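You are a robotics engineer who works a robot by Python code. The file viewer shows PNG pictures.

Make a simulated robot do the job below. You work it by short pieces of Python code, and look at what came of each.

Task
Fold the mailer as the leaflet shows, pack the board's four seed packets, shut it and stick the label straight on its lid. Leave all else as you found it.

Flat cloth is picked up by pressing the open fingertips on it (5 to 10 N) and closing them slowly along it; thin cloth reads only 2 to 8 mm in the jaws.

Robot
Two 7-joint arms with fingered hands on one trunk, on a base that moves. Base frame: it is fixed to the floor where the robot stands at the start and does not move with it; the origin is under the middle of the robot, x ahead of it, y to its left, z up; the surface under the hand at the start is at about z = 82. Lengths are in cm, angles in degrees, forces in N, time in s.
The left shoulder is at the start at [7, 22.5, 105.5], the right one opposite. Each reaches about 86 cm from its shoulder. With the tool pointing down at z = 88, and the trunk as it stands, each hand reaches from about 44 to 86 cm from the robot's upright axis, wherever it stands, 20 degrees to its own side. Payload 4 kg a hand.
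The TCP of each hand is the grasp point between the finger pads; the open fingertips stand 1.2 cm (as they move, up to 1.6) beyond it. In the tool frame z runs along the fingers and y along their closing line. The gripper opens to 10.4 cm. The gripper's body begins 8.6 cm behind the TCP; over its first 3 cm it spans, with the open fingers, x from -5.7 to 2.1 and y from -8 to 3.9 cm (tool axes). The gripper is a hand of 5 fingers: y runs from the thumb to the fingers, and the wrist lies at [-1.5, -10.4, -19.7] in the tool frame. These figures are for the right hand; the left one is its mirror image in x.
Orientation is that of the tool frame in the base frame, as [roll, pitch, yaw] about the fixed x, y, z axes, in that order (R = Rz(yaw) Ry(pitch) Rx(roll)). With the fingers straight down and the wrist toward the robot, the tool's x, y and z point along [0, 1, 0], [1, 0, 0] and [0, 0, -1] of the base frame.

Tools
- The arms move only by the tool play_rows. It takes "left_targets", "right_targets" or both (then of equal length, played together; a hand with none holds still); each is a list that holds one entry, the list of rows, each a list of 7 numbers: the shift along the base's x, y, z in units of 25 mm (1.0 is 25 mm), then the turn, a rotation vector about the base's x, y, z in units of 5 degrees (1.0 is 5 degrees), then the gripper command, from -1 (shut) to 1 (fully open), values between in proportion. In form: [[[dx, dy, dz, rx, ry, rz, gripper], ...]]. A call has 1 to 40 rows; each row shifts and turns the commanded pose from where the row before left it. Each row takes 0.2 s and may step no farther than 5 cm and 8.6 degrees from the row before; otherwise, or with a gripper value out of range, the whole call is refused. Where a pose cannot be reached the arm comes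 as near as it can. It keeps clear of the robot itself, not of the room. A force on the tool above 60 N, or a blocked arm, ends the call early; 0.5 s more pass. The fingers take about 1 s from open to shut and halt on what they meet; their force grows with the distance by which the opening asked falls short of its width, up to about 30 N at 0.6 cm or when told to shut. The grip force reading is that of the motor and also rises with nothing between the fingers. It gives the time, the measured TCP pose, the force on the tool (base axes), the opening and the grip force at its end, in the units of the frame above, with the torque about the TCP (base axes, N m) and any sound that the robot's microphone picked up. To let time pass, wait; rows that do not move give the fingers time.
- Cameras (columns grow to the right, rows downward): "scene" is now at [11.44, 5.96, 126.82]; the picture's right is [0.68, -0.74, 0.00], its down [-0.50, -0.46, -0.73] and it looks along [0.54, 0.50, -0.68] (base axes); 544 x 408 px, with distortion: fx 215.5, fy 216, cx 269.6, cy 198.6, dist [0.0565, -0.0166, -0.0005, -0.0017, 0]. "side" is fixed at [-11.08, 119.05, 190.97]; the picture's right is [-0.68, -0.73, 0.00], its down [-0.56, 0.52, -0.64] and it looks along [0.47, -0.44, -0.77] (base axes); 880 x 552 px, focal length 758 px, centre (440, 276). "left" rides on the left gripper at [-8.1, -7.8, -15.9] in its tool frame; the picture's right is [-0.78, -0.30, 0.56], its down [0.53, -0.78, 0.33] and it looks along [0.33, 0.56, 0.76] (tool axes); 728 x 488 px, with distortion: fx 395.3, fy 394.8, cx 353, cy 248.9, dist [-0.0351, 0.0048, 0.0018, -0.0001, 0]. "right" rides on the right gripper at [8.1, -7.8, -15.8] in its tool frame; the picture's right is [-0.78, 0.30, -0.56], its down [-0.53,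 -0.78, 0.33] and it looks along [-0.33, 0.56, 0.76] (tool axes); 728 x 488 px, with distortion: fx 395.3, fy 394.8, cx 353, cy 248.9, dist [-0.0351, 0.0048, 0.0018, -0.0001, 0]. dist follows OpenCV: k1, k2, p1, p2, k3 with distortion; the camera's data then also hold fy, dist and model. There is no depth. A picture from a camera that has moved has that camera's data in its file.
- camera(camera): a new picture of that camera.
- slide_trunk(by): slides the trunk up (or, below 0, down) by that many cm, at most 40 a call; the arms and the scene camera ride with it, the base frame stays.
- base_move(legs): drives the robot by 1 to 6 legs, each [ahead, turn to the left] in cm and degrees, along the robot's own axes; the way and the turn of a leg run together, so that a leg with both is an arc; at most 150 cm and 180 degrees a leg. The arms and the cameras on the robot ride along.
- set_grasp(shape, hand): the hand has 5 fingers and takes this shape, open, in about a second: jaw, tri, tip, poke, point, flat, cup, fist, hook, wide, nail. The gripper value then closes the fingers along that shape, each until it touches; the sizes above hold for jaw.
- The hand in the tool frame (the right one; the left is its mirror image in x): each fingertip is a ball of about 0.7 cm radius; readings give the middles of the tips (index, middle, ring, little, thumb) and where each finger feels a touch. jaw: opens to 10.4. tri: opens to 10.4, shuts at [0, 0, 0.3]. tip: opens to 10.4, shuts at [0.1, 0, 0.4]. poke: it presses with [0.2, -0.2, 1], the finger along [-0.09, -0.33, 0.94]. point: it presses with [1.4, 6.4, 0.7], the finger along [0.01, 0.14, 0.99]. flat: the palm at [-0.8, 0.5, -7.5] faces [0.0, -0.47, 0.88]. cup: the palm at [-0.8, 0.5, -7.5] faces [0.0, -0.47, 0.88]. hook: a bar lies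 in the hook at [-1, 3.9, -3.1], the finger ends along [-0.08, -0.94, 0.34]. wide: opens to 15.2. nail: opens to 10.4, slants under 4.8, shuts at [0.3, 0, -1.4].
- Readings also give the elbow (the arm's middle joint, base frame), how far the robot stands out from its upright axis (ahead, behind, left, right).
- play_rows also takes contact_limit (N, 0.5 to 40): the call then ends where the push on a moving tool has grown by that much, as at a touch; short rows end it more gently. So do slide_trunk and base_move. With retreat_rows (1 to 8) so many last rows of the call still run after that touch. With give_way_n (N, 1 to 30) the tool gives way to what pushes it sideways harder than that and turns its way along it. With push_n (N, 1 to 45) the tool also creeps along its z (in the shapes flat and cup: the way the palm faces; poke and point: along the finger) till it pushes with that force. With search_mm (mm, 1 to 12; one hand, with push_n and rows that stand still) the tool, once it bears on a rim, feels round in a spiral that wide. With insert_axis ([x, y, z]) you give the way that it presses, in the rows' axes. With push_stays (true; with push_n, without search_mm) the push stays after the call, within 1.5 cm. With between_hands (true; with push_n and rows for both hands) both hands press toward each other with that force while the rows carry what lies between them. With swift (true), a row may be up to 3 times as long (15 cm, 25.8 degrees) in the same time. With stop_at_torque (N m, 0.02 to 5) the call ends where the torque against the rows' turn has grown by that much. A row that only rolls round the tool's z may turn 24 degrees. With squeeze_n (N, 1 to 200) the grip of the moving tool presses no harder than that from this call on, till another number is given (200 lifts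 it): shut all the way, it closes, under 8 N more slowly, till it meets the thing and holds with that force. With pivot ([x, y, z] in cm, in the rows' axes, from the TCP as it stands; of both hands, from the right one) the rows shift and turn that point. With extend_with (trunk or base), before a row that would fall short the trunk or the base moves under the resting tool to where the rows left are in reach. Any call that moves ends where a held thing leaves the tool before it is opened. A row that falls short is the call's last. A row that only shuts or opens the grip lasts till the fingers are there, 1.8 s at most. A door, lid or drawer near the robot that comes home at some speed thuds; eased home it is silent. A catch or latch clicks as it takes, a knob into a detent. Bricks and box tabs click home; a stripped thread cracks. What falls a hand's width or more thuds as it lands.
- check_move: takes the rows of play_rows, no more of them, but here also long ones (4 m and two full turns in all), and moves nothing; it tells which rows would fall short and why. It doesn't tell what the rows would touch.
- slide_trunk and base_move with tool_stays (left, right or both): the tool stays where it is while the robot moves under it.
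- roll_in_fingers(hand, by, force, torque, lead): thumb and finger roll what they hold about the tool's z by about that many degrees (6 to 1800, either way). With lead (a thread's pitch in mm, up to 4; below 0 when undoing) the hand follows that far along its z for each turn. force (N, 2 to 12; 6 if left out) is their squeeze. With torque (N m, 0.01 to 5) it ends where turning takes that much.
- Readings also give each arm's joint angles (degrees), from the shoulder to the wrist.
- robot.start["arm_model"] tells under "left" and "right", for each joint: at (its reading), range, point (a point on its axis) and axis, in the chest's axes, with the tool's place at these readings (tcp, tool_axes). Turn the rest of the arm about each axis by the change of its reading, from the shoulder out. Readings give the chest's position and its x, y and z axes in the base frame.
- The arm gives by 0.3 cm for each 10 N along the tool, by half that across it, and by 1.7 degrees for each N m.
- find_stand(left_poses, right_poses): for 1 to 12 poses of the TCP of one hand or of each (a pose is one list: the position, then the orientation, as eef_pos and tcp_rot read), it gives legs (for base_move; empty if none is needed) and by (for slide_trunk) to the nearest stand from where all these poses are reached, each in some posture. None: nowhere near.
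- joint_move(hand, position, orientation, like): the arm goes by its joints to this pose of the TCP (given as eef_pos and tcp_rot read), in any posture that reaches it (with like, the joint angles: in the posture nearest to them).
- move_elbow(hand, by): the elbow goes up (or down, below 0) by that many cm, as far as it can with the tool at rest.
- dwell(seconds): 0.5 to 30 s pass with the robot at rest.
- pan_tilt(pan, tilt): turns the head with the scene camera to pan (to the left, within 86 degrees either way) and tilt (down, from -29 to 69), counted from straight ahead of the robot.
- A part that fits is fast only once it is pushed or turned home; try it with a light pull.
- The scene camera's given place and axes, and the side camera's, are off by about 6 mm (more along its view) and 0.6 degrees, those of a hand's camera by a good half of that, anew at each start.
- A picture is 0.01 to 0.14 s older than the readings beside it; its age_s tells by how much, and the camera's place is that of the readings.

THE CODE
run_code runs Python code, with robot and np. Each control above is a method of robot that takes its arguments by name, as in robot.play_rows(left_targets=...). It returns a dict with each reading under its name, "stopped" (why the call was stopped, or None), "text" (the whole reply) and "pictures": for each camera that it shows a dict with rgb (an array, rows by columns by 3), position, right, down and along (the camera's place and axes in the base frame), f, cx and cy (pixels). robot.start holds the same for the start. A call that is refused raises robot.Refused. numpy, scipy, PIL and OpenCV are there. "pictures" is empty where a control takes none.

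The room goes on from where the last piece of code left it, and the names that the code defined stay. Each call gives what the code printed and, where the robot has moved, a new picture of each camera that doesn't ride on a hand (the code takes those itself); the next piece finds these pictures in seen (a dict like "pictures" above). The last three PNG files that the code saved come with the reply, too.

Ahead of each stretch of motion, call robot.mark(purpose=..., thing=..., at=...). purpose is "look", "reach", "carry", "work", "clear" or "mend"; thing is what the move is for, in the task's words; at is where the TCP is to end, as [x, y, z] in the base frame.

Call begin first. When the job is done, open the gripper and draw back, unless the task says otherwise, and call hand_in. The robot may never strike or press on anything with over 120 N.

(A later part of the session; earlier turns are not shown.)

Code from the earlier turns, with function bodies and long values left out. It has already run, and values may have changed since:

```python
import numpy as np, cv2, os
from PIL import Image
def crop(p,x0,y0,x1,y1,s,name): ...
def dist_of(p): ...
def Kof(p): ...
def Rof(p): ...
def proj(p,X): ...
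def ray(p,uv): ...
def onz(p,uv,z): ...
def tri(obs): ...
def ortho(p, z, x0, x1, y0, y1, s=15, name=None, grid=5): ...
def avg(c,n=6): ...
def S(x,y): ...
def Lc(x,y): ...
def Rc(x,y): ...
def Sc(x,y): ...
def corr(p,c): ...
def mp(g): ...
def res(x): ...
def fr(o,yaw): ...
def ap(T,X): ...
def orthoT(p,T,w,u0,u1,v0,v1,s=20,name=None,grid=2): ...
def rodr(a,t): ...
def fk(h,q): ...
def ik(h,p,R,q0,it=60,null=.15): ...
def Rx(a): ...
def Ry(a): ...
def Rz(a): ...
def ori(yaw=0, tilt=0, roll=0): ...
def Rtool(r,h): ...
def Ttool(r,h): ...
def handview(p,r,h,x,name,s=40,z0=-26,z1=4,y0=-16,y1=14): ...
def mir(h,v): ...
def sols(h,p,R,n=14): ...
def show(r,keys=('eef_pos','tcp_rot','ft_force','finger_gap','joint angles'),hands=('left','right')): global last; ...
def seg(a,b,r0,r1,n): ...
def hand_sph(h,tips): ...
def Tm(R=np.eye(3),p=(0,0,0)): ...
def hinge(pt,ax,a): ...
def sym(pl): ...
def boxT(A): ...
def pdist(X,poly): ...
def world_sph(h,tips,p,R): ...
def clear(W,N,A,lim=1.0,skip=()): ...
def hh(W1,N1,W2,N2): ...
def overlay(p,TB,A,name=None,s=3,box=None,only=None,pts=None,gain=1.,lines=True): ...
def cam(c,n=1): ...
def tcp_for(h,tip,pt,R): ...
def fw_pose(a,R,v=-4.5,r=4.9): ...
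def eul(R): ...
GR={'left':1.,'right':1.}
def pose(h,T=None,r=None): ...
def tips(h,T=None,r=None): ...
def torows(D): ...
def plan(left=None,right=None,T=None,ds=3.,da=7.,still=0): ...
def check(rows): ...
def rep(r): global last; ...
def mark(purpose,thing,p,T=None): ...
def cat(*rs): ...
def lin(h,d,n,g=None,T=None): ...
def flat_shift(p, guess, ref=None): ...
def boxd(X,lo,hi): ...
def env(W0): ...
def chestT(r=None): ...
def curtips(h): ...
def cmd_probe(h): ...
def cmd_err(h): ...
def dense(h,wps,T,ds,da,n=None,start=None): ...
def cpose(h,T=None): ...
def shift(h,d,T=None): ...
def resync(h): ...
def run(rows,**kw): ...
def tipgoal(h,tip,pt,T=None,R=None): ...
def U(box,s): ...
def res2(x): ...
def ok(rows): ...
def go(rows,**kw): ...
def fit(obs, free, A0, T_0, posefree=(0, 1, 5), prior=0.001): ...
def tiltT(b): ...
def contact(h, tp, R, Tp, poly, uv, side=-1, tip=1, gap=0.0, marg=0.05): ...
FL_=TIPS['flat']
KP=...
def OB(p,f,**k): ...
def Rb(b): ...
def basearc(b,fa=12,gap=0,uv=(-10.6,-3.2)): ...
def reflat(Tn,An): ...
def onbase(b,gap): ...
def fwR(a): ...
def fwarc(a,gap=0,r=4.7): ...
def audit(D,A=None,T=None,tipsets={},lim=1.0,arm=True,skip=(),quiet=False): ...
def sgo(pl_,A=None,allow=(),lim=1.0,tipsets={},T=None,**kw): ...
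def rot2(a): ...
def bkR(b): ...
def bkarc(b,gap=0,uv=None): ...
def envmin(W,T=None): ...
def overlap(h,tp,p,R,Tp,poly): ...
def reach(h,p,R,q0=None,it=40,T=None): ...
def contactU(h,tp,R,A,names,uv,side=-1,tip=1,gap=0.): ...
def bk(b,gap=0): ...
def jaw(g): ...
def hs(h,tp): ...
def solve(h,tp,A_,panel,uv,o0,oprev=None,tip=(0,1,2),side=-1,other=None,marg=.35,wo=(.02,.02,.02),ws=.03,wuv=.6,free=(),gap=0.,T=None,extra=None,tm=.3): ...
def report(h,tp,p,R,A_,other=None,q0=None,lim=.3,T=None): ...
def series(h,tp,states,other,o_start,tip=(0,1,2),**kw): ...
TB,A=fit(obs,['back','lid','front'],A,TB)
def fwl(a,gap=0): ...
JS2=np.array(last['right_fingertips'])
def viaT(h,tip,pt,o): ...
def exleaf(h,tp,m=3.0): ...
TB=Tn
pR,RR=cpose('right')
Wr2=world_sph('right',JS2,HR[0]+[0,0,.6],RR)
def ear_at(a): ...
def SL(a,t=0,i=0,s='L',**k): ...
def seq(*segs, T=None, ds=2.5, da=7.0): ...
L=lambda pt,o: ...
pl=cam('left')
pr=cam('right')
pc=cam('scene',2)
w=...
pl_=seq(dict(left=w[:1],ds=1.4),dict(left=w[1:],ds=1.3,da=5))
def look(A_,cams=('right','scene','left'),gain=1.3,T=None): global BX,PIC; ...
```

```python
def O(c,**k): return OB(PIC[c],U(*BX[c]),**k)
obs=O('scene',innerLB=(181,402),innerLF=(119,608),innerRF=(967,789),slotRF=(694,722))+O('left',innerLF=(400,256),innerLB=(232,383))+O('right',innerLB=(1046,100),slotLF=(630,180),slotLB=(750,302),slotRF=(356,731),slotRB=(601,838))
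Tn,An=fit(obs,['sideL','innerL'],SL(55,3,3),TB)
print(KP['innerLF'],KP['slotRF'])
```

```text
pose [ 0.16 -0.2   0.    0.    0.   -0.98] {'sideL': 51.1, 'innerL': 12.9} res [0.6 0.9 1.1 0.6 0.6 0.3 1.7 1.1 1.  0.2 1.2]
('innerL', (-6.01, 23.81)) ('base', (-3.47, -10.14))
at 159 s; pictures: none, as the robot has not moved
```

```python
TB=Tn; Wr2=world_sph('right',JS2,*pose('right',TB))
def onin(S_,r,u=.5,s='L',off=.78): return ap(boxT(S_)['inner'+s],(u,(17.85+r)*(1 if s=='L' else -1),-off))
def SP(a,phi,s='L',**k): return SL(a,phi*.55 if phi<150 else phi/2,phi*.45 if phi<150 else phi/2,s,**k)
wf=[]
for a,phi,r_,u,o in [(68,18,4.3,0,(-62,20,0)),(86,22,4.6,.5,(-80,14,0))]:
    S_=SP(a,phi); R=ori(*o); p=contactU('left',FL_,R,S_,['innerL'],(u,17.85+r_))[0]; wf.append((p,R)); report('left',FL_,p,R,S_,Wr2)
print('jaw after change'); report('left',jaw(1),*wf[-1],SP(60,12),Wr2,lim=2); print((jaw(1)*[-1,1,1]@wf[-1][1].T+wf[-1][0]).round(1).tolist())
def JW(S_,r,g,o,h='left',u=.5,s='L'):
    R=ori(*o); return (tcp_for(h,jaw(g)[1],onin(S_,r,u,s),R),R,g)
tab=[(88,22,4.6,0,22),(102,35,4.6,0,25),(105,55,4.5,0,25),(100,80,4.4,0,22),(94,100,4.3,-.1,12),(91,120,4.3,-.2,0),(90,140,4.2,-.38,-10),(90,160,4.1,-.62,-13),(90,178,4.0,-.85,-10)]
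wj=[]
for a,phi,r_,g,t in tab:
    S_=SP(a,phi,front=np.interp(phi,[60,130],[62,85]),back=np.interp(phi,[60,130],[65,85])); p,R,g=JW(S_,r_,g,(-90,t,0)); wj.append((p,R,g))
    tp=jaw(g)*[-1,1,1]@R.T+p; print(a,phi,'mid',tp[1].round(1),'th',tp[4].round(1),end=''); report('left',jaw(g),p,R,S_,Wr2,lim=.7)
```

```text
tcp [-5.3 22.1  5.4] {'innerL': (-0.05, 'middle')} {} hh 13.5 [40, 72, -77, 107, -46, 25, 95] 
   tcp [-2.2 19.9  7.2] {'innerL': (-0.05, 'middle')} {} hh 9.7 [55, 61, -81, 98, -57, 45, 102] 
jaw after change
   tcp [-2.2 19.9  7.2] {'topL': (1.39, 'middle'), 'innerL': (-0.76, 'little')} {} hh 13.2 [55, 61, -81, 98, -57, 45, 102] 
[[-1.8, 14.2, 8.3], [-0.1, 14.4, 8.2], [1.6, 14.7, 8.6], [2.9, 15.7, 10.4], [-3.2, 25.5, 5.6]]
88 22 mid [ 0.5 10.  11.5] th [-0.6 16.2  9.2]   tcp [-0.6 13.2 10.7] {'innerL': (-0.15, 'middle')} {} hh 9.2 [57, 52, -79, 94, -50, 53, 96] 
102 35 mid [ 0.5  6.2 10.4] th [-0.6 12.4  7.7]   tcp [-0.6  9.4  9.4] {'innerL': (-0.08, 'middle')} {} hh 5.3 [56, 48, -80, 93, -48, 49, 95] 
105 55 mid [0.5 4.7 8.8] th [-0.6 10.8  6.1]   tcp [-0.6  7.9  7.7] {'innerL': (-0.08, 'middle')} {} hh 3.4 [55, 46, -82, 91, -49, 47, 94] 
100 80 mid [0.5 4.8 7.3] th [-0.6 11.   4.9]   tcp [-0.6  8.   6.4] {'sideL': (0.28, 'thumb'), 'innerL': (-0.08, 'middle')} {} hh 3.0 [56, 45, -84, 91, -51, 45, 96] 
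94 100 mid [0.5 5.5 6.3] th [-0.6 11.5  5.1]   tcp [-0.6  8.5  6. ] {'sideL': (0.27, 'thumb'), 'innerL': (-0.08, 'middle')} {} hh 3.0 [67, 44, -95, 94, -60, 41, 108] 
91 120 mid [0.5 6.  5. ] th [-0.6 11.7  5.1]   tcp [-0.6  8.8  5.4] {'earFL': (0.66, 'thumb'), 'sideL': (0.17, 'thumb'), 'topL': (0.66, 'thumb'), 'innerL': (-0.08, 'middle')} {} hh 2.5 [83, 38, -115, 97, -65, 35, 122] 
90 140 mid [0.5 6.9 3.7] th [-0.6 11.5  4.6]   tcp [-0.6  9.1  4.5] {'earFL': (0.25, 'thumb'), 'sideL': (-0.06, 'thumb'), 'topL': (0.45, 'thumb'), 'innerL': (-0.08, 'middle')} {} hh 2.4 [101, 21, -142, 97, -46, 21, 120] 
90 160 mid [0.5 8.1 2.8] th [-0.6 11.5  3.7]   tcp [-0.6  9.7  3.6] {'earFL': (0.14, 'thumb'), 'sideL': (-0.15, 'thumb'), 'topL': (0.51, 'thumb'), 'innerL': (-0.09, 'index')} {} hh 2.9 [102, 17, -145, 97, -46, 20, 122] 
90 178 mid [0.5 9.3 2.4] th [-0.6 11.5  2.9]   tcp [-0.6 10.3  2.9] {'earFL': (0.22, 'thumb'), 'earBL': (0.44, 'middle'), 'sideL': (-0.07, 'thumb'), 'innerL': (-0.09, 'index')} {} hh 4.0 [97, 24, -139, 96, -54, 23, 122]
at 159 s; pictures: none, as the robot has not moved
```

```python
mark('work','mailer left side wall',wf[-1][0])
r=sgo(plan(left=wf,ds=1.5,da=6),None,contact_limit=6); print(tips('left',TB).round(1))
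look(SP(86,22))
```

```text
rows 7 {}
t 162.8 stopped: None
  left tcp [-2.13 19.94  7.21] F [0.  0.8 0.7] gap 9.57 gripF 0.0 q [55, 61, -80, 98, -57, 46, 102]
  right tcp [ 0.83 -4.12  1.11] F [ 4.9  0.3 20.5] gap 0.0 gripF 30.4 q [28, 31, -50, 101, 59, -61, -41]
  >> left_touch: [-, [0.54, 11.4, -1.8], -, -, -] | left joints allow a turn about the tool's z of: [340.0, -30.0]
[[-1.9 11.1 12. ]
 [ 0.5 10.5 11.6]
 [ 2.6 11.7 11.9]
 [ 4.4 14.5 12.5]
 [-5.3 14.8 13.1]]
{'right': ((0, 0, 728, 488), 1.786), 'scene': ((213, 119, 364, 268), 6), 'left': ((0, 0, 488, 312), 2.664)}
at 163 s; pictures: scene, side, a.png, b.png, c.png
```

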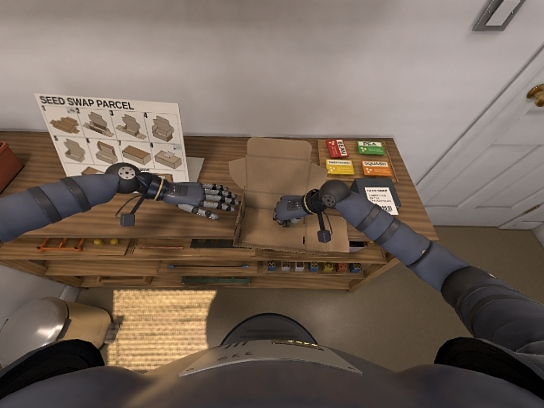

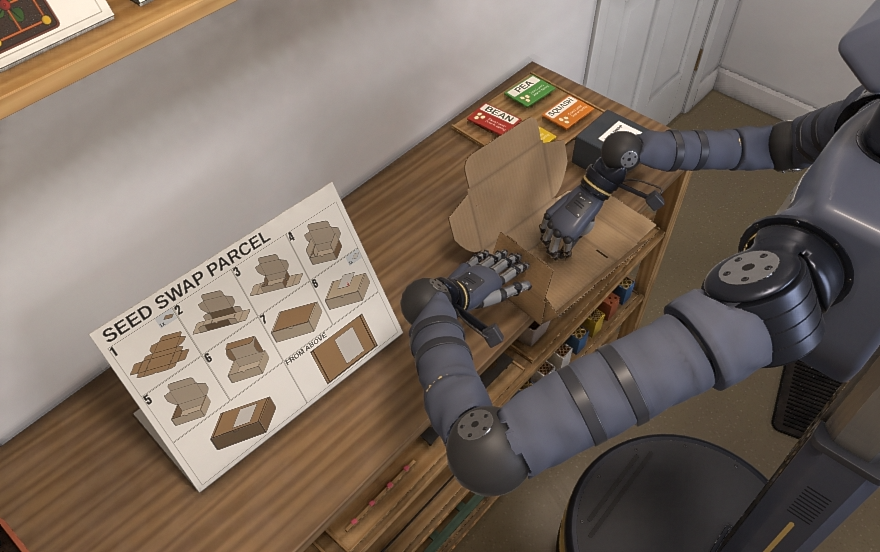

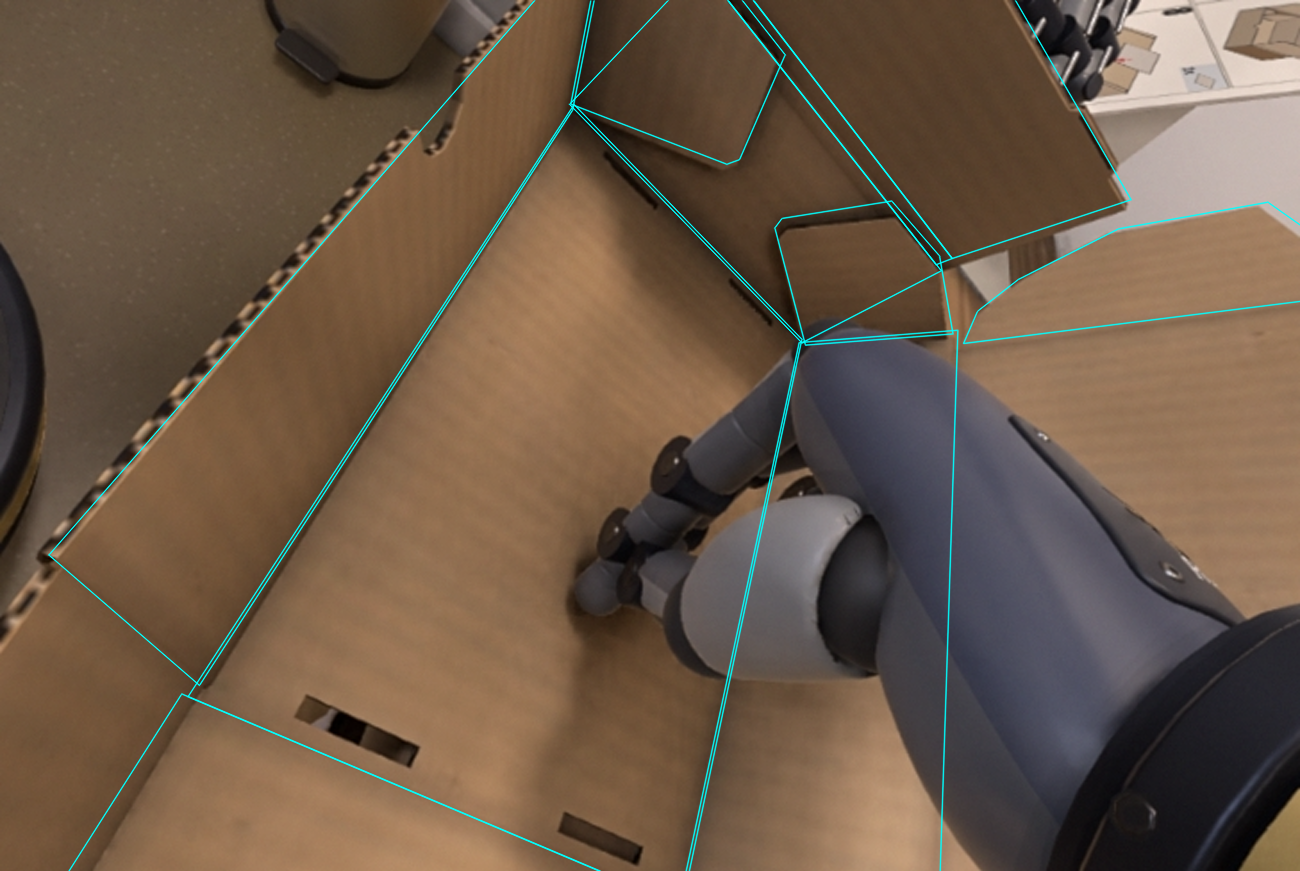

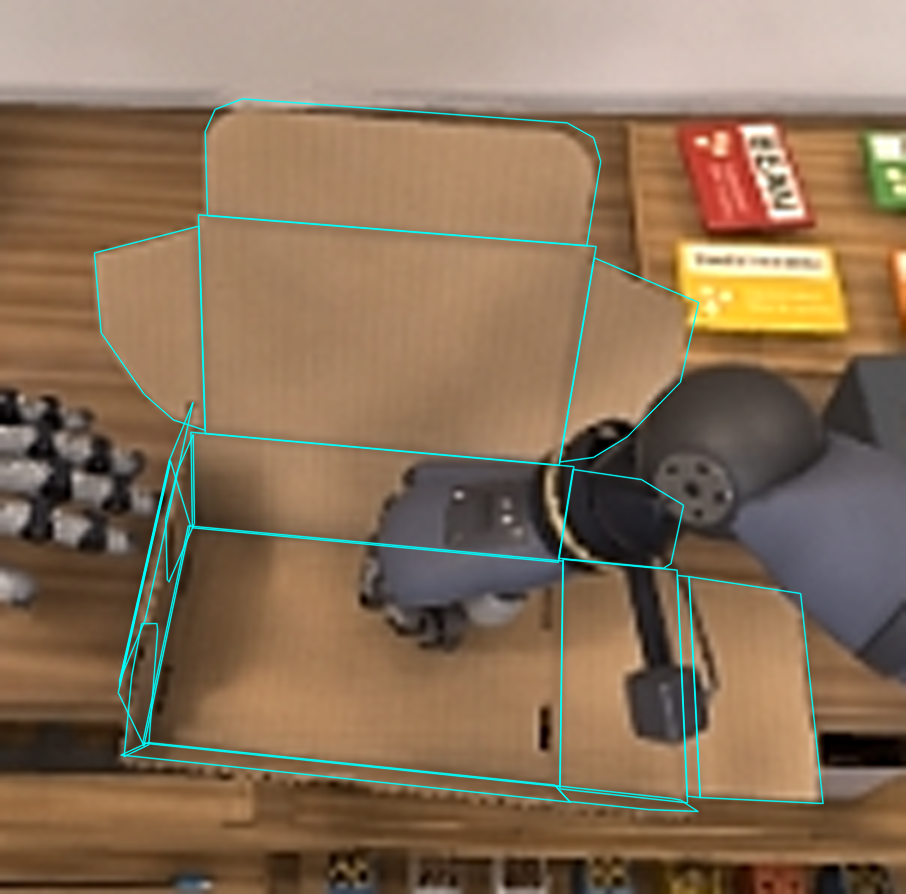

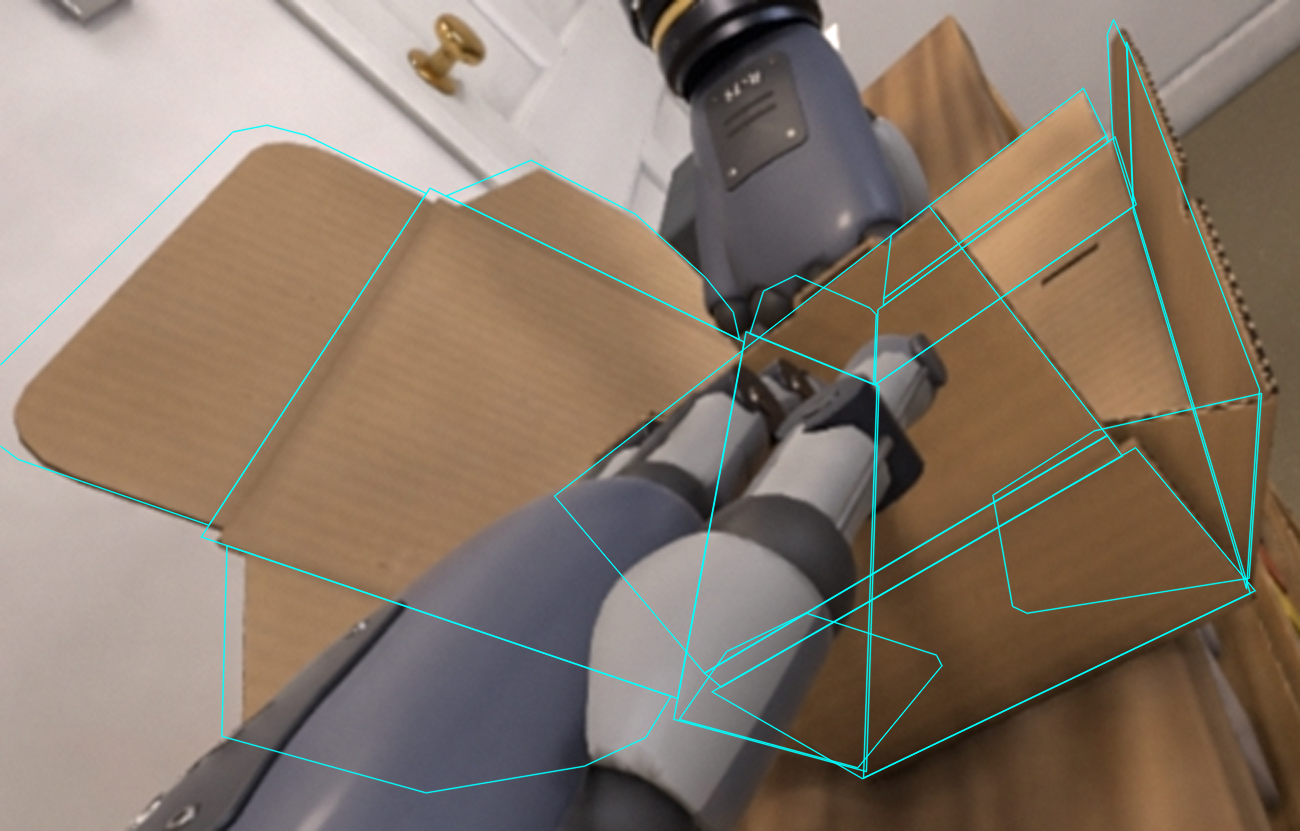

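```python
A.update(front=60,back=63)
mark('work','mailer left inner wall',wj[-1][0])
r=robot.set_grasp(shape='jaw',hand='left'); rep(r); GR['left']=1.; print(cmd_err('left')); print(tips('left',TB).round(1))
look(SP(64,14),cams=('right','scene','left'))
```

```text
t 163.7 stopped: None
  left tcp [-2.08 19.94  7.22] F [ 1.1  0.2 -0.7] gap 9.77 gripF 0.0 q [55, 61, -80, 98, -57, 46, 102]
  right tcp [ 0.83 -4.12  1.11] F [ 3.4 -0.2 20.6] gap 0.0 gripF 30.6 q [28, 31, -50, 101, 59, -61, -41]
  >> left_touch: [-, [0.98, 7.49, -1.2], -, -, -]
[ 0.08  0.41 -0.13]
[[-1.6 14.1  8.5]
 [ 0.  14.2  8.3]
 [ 1.7 14.1  9. ]
 [ 3.2 15.6 10.7]
 [-3.7 24.8  5.5]]
{'right': ((0, 0, 728, 488), 1.786), 'scene': ((200, 118, 364, 269), 6), 'left': ((0, 0, 492, 315), 2.642)}
at 170 s; pictures: scene, side, a.png, b.png, c.png
```

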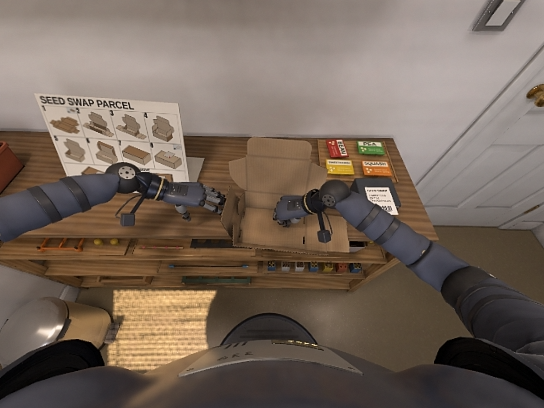

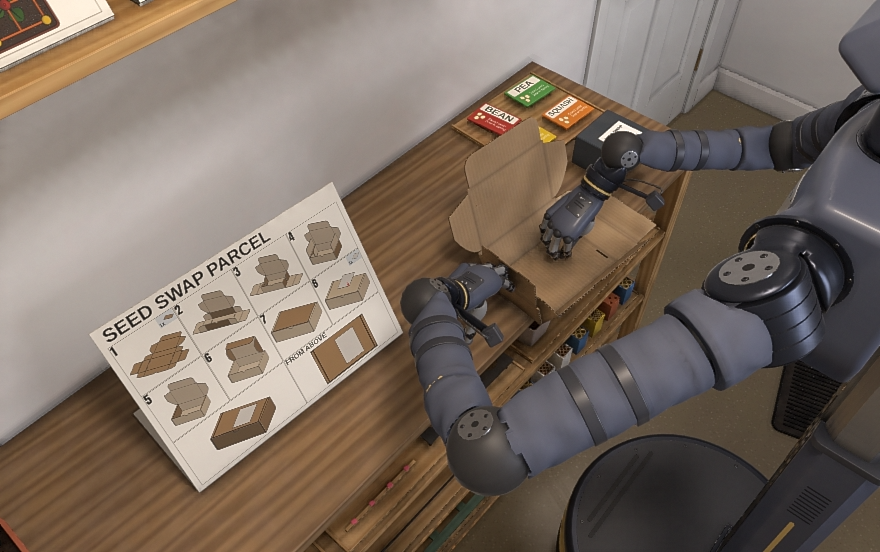

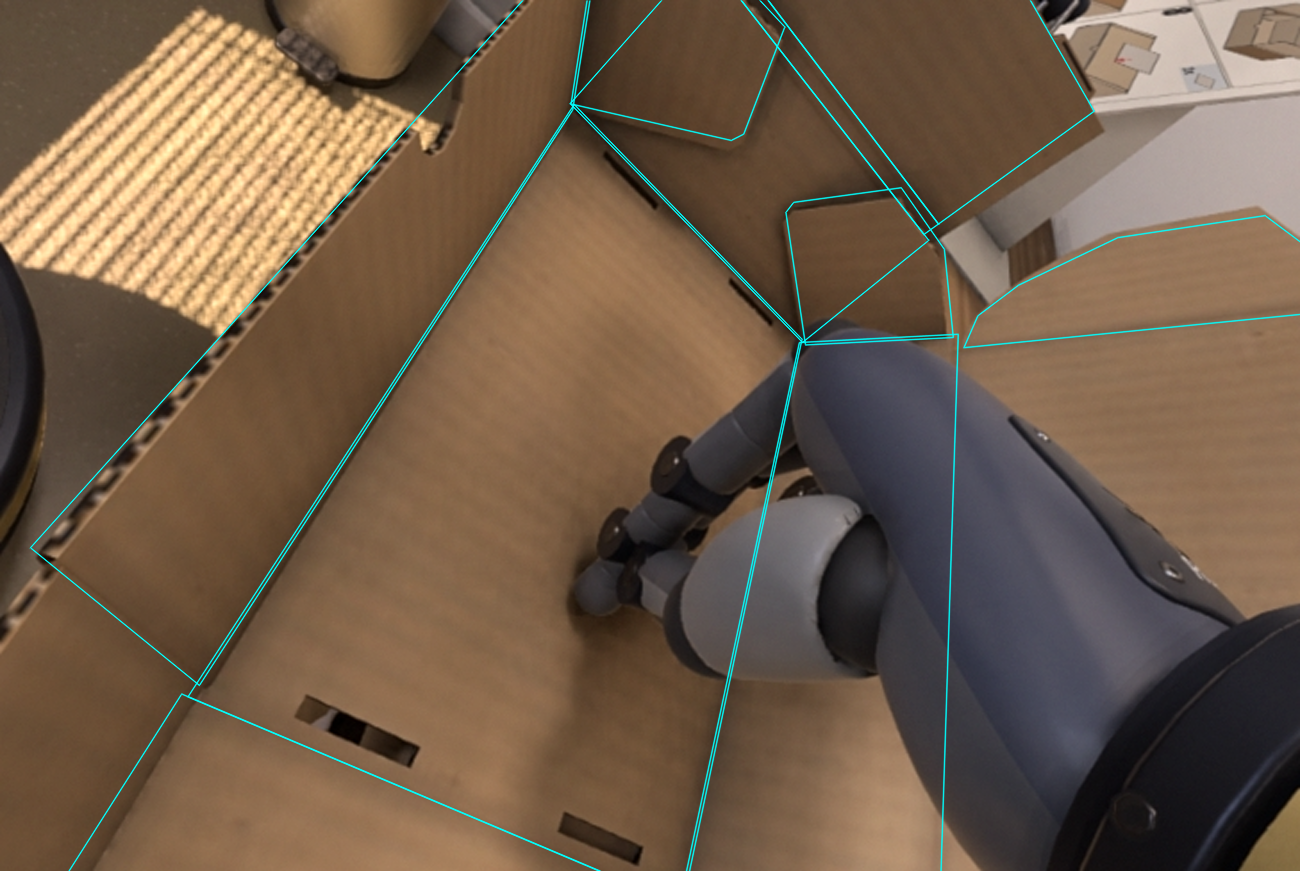

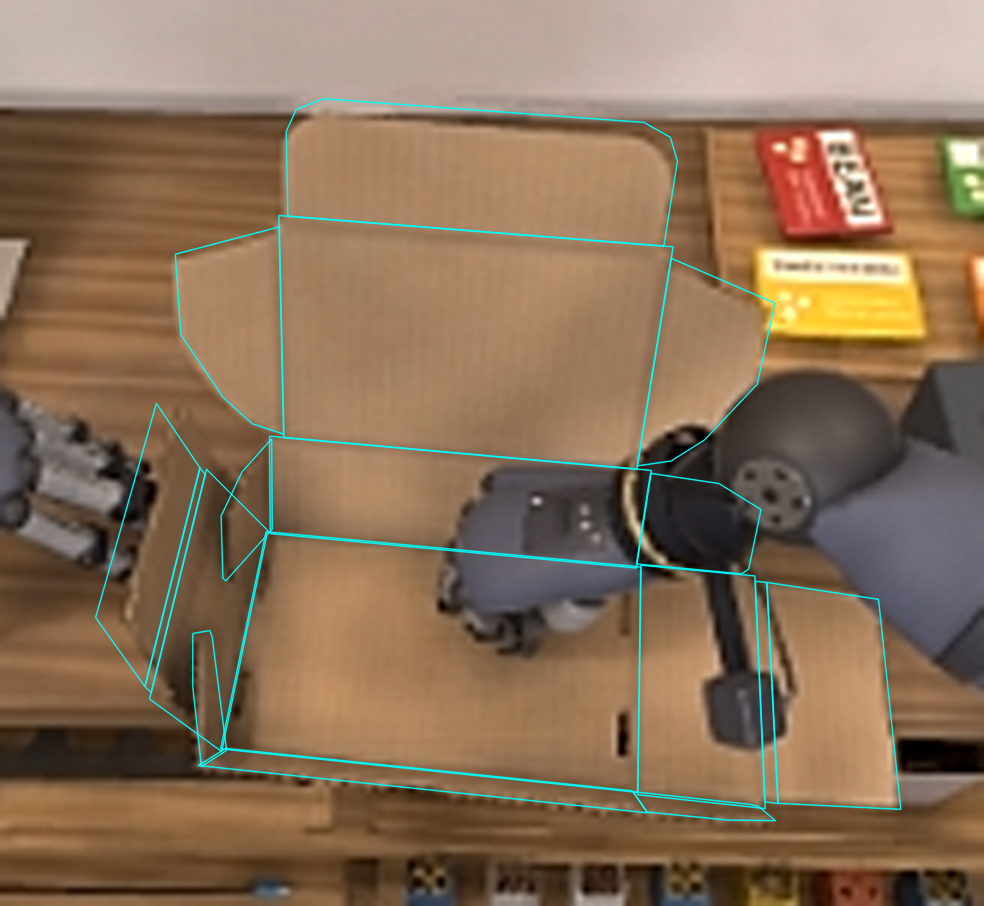

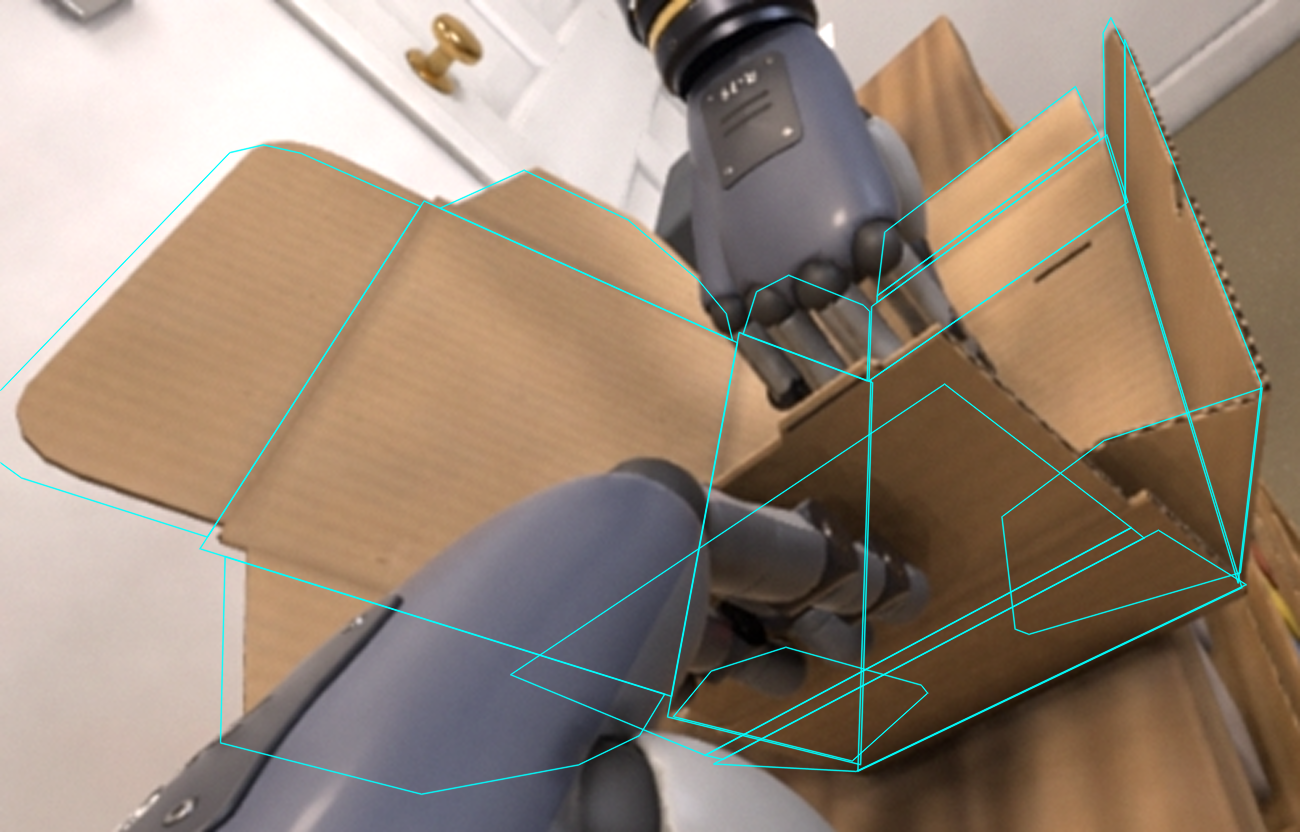

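```python
pl_=plan(left=wj[:3],ds=1.5,da=6)
check(plan(left=wj,ds=1.5,da=6)[0])
r=sgo(pl_,None,tipsets={'left':jaw,'right':JS2},contact_limit=8); print(tips('left',TB).round(1),last['left_fingertips'])
look(SP(105,55))
```

```text
CHECK every row is in reach
left fingertips at the last pose, as now bent (base frame): [[40.9, 45.0, 83.8], [42.6, 45.0, 83.6], [44.3, 45.0, 84.1], [45.8, 44.8, 86.0], [41.6, 56.7, 86.1]]
rows 10 {}
t 178.7 stopped: None
  left tcp [-0.56  7.95  7.93] F [1.  1.2 2.4] gap 5.25 gripF 0.1 q [52, 45, -78, 91, -51, 48, 95]
  right tcp [ 0.82 -4.13  1.11] F [ 4.7  0.4 19.3] gap 0.0 gripF 30.3 q [28, 31, -50, 101, 59, -61, -41]
  >> left_touch: [-, [0.8, 3.18, 1.09], -, -, -] | left joints allow a turn about the tool's z of: [360.0, -30.0]
[[-1.   4.6  9. ]
 [ 0.6  4.8  9.1]
 [ 2.2  4.8  9.4]
 [ 3.7  5.3 10.6]
 [-0.5 10.8  6.2]] [[-0.45, 3.51, 0.43], [1.16, 3.31, 0.29], [2.76, 3.44, -0.02], [4.26, 3.53, -1.2], [-0.01, -3.32, 0.32]]
{'right': ((0, 0, 728, 488), 1.786), 'scene': ((213, 118, 364, 269), 6), 'left': ((0, 102, 597, 488), 2.178)}
at 179 s; pictures: scene, side, a.png, b.png, c.png
```

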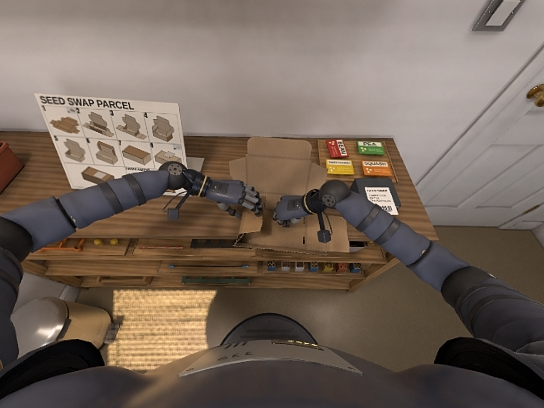

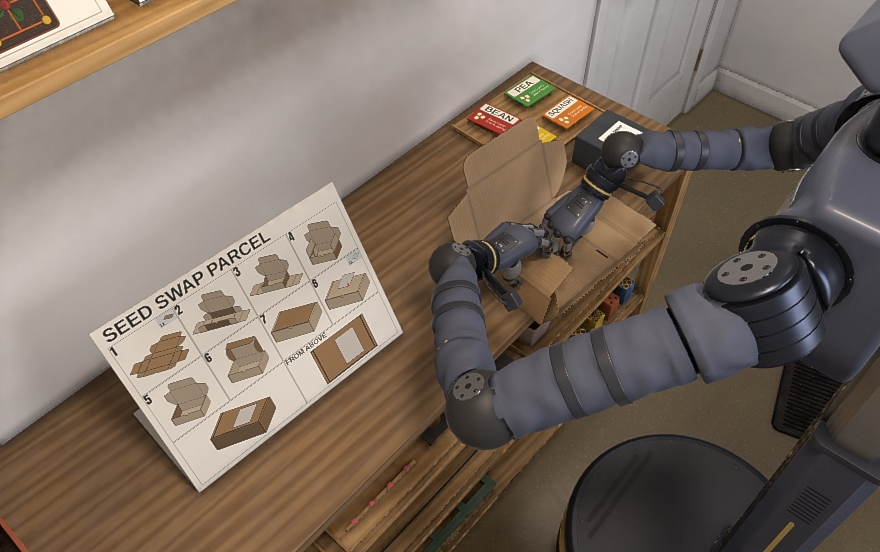

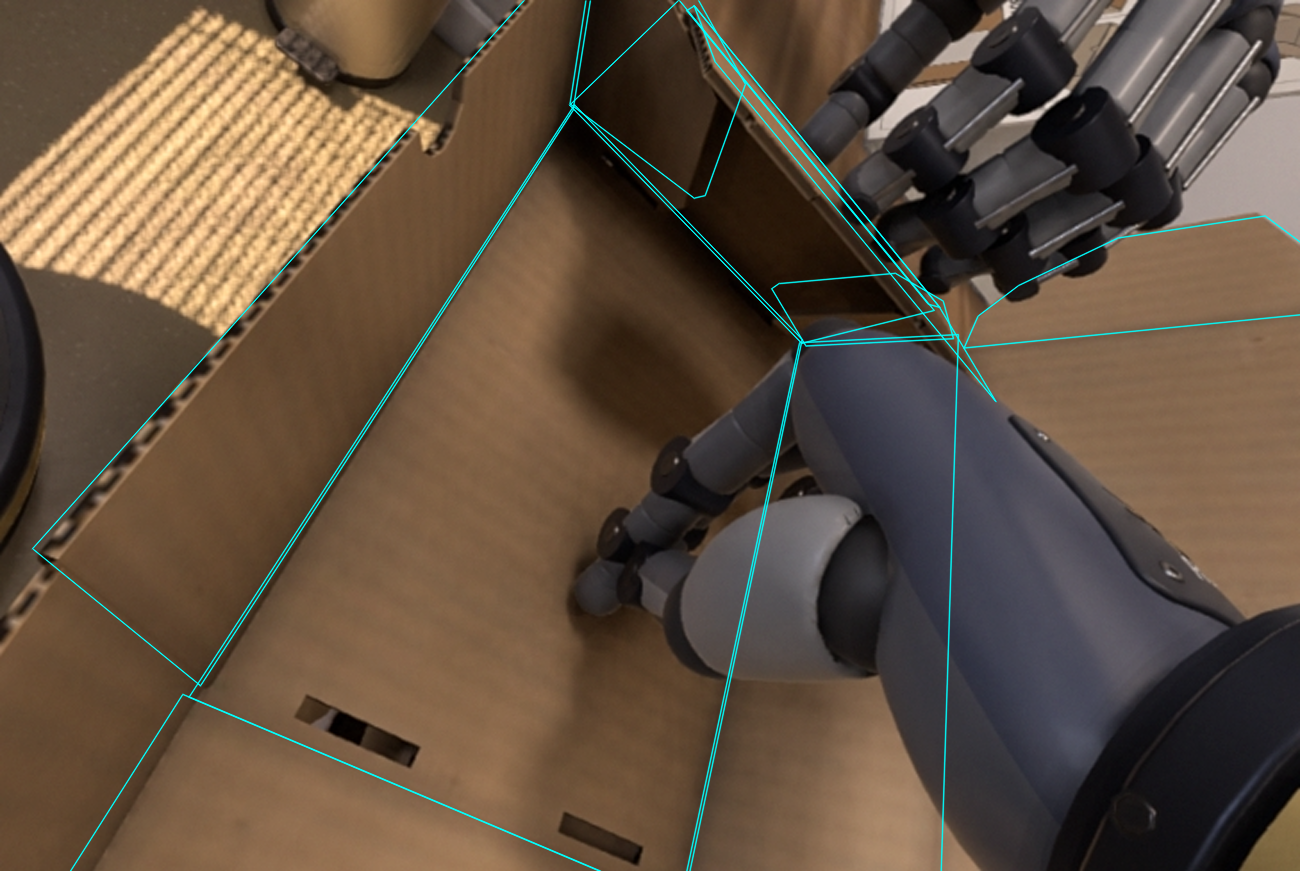

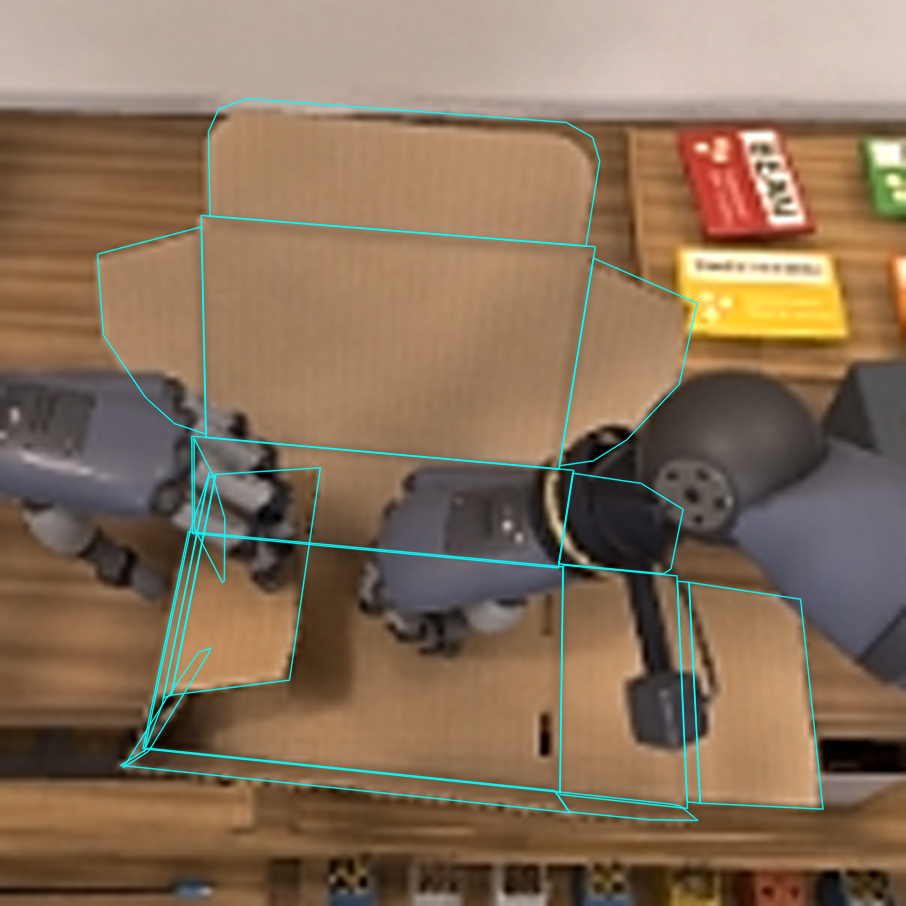

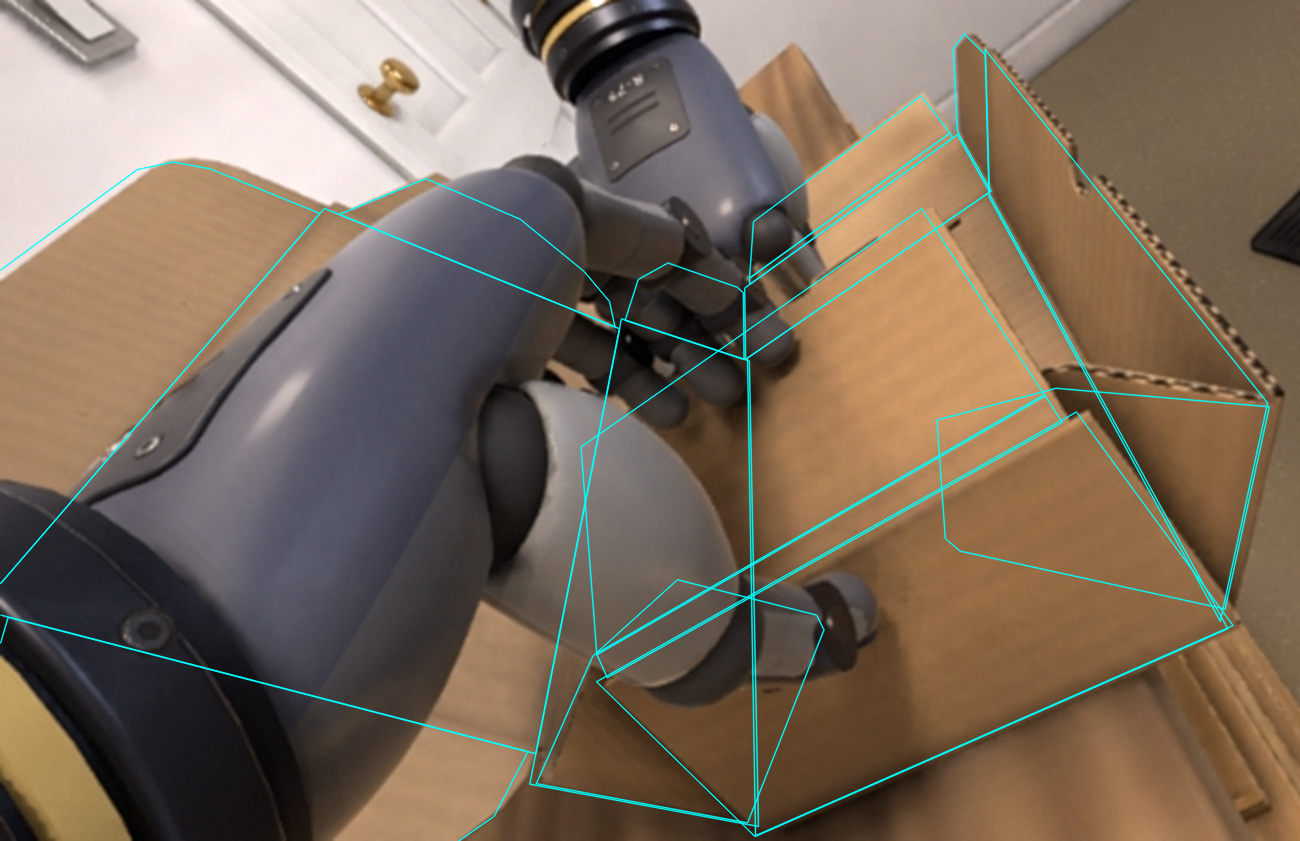

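```python
pl=cam('left',3); pr=cam('right',3)
crop(pl,400,170,600,400,5,'a.png')
im=np.clip((pr['rgb'][0:230,290:570]/255.)**.55*255,0,255).astype(np.uint8); Image.fromarray(cv2.resize(im,None,fx=4.5,fy=4.5,interpolation=cv2.INTER_CUBIC)).save('b.png')
```

```text
at 179 s; pictures: a.png, b.png
```

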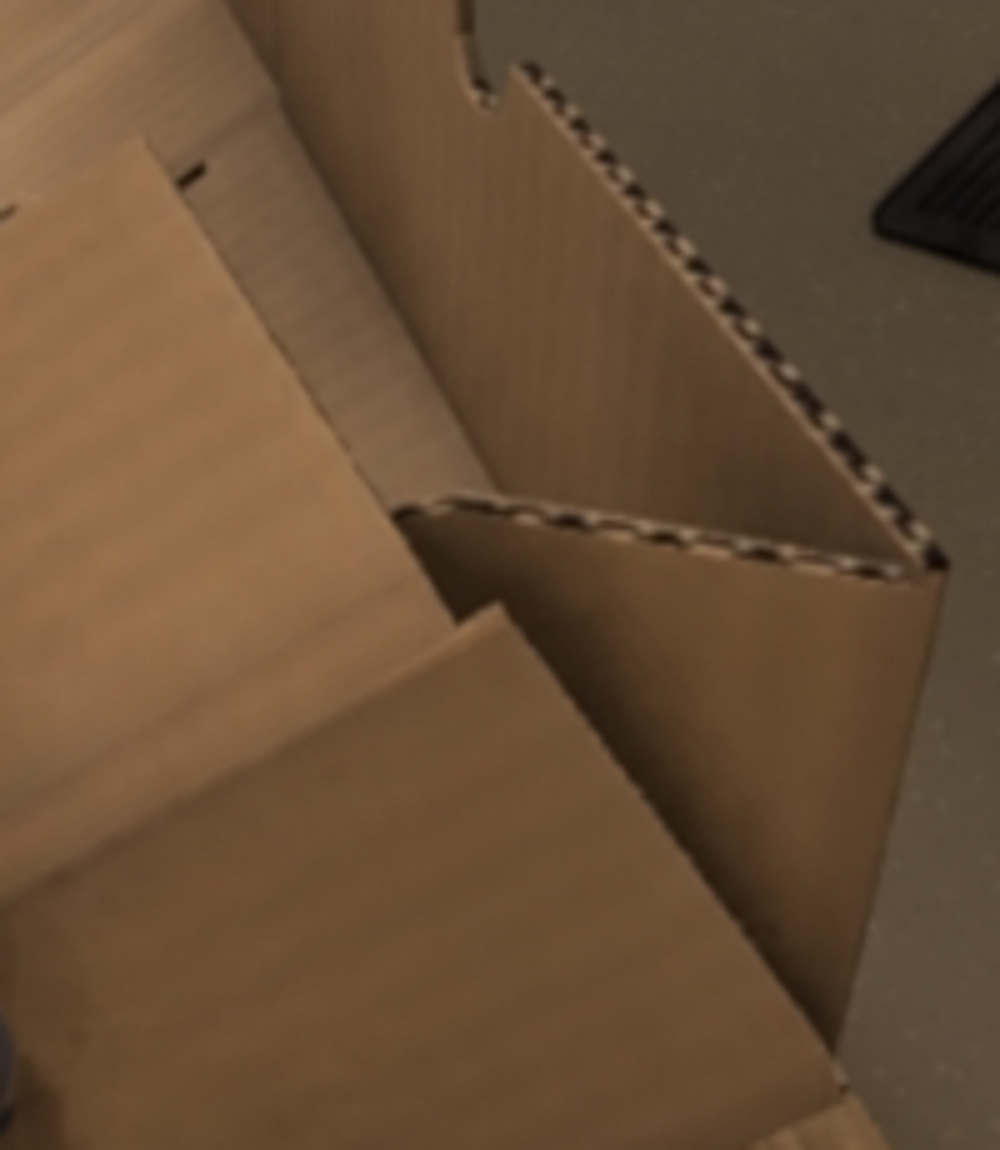

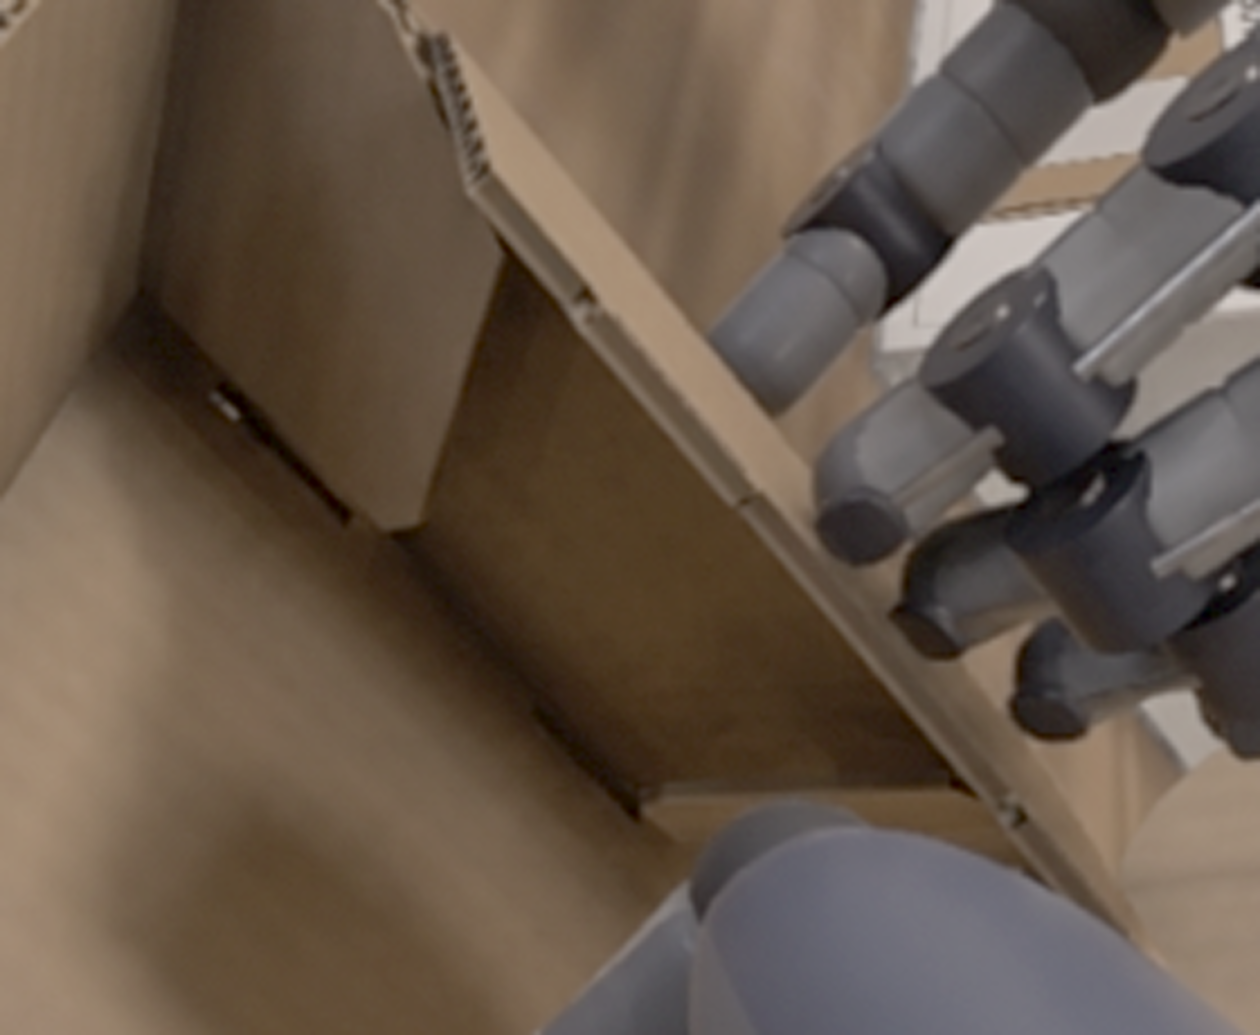

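```python
fl=U((400,170,600,400),5); frr=U((290,0,570,230),4.5)
obs=[(pl,'earFL',(-12.55,14.25),fl(455,497)),(pl,'front',(-12.98,10.5),fl(925,560)),(pl,'sideL',(-6.8,17.2),fl(497,600)),(pl,'innerL',(-6.05,23.85),fl(145,140)),
     (pr,'earFL',(-7.3,16.75),frr(425,522)),(pr,'earFL',(-6.95,16.4),frr(385,532)),(pr,'earBL',(7.3,16.75),frr(665,800)),(pr,'innerL',(-6.05,23.85),frr(468,190)),(pr,'earBL',(11.18,16.75),frr(975,800))]
Tn,An=fit(obs,['front','back','earFL','earBL','sideL','topL','innerL'],SP(105,55),TB,posefree=(),prior=.02)
for k,pts in(('earFL',[(-12.55,14.25,0),(-11.18,16.75,0)]),('earBL',[(12.55,14.25,0),(11.18,16.75,0)]),('innerL',[(0,17.85,0),(0,19.85,0),(0,23.9,0)])): print(k,ap(boxT(An)[k],pts).round(2).tolist())
overlay(pl,TB,An,'a.png',box=(400,170,600,400),s=5,gain=1.4)
```

```text
pose [0. 0. 0. 0. 0. 0.] {'front': 59.1, 'back': 60.0, 'earFL': 126.5, 'earBL': 127.8, 'sideL': 106.1, 'topL': 47.4, 'innerL': 7.3} res [0.4 4.1 5.6 3.2 3.1 2.8 2.  0.5 0.8]
earFL [[-7.16, 8.24, 6.47], [-4.73, 6.75, 6.33]]
earBL [[7.11, 8.17, 6.45], [4.71, 6.64, 6.26]]
innerL [[0.0, 8.42, 6.29], [0.0, 6.53, 6.94], [0.0, 2.71, 8.28]]
at 179 s; pictures: a.png
```

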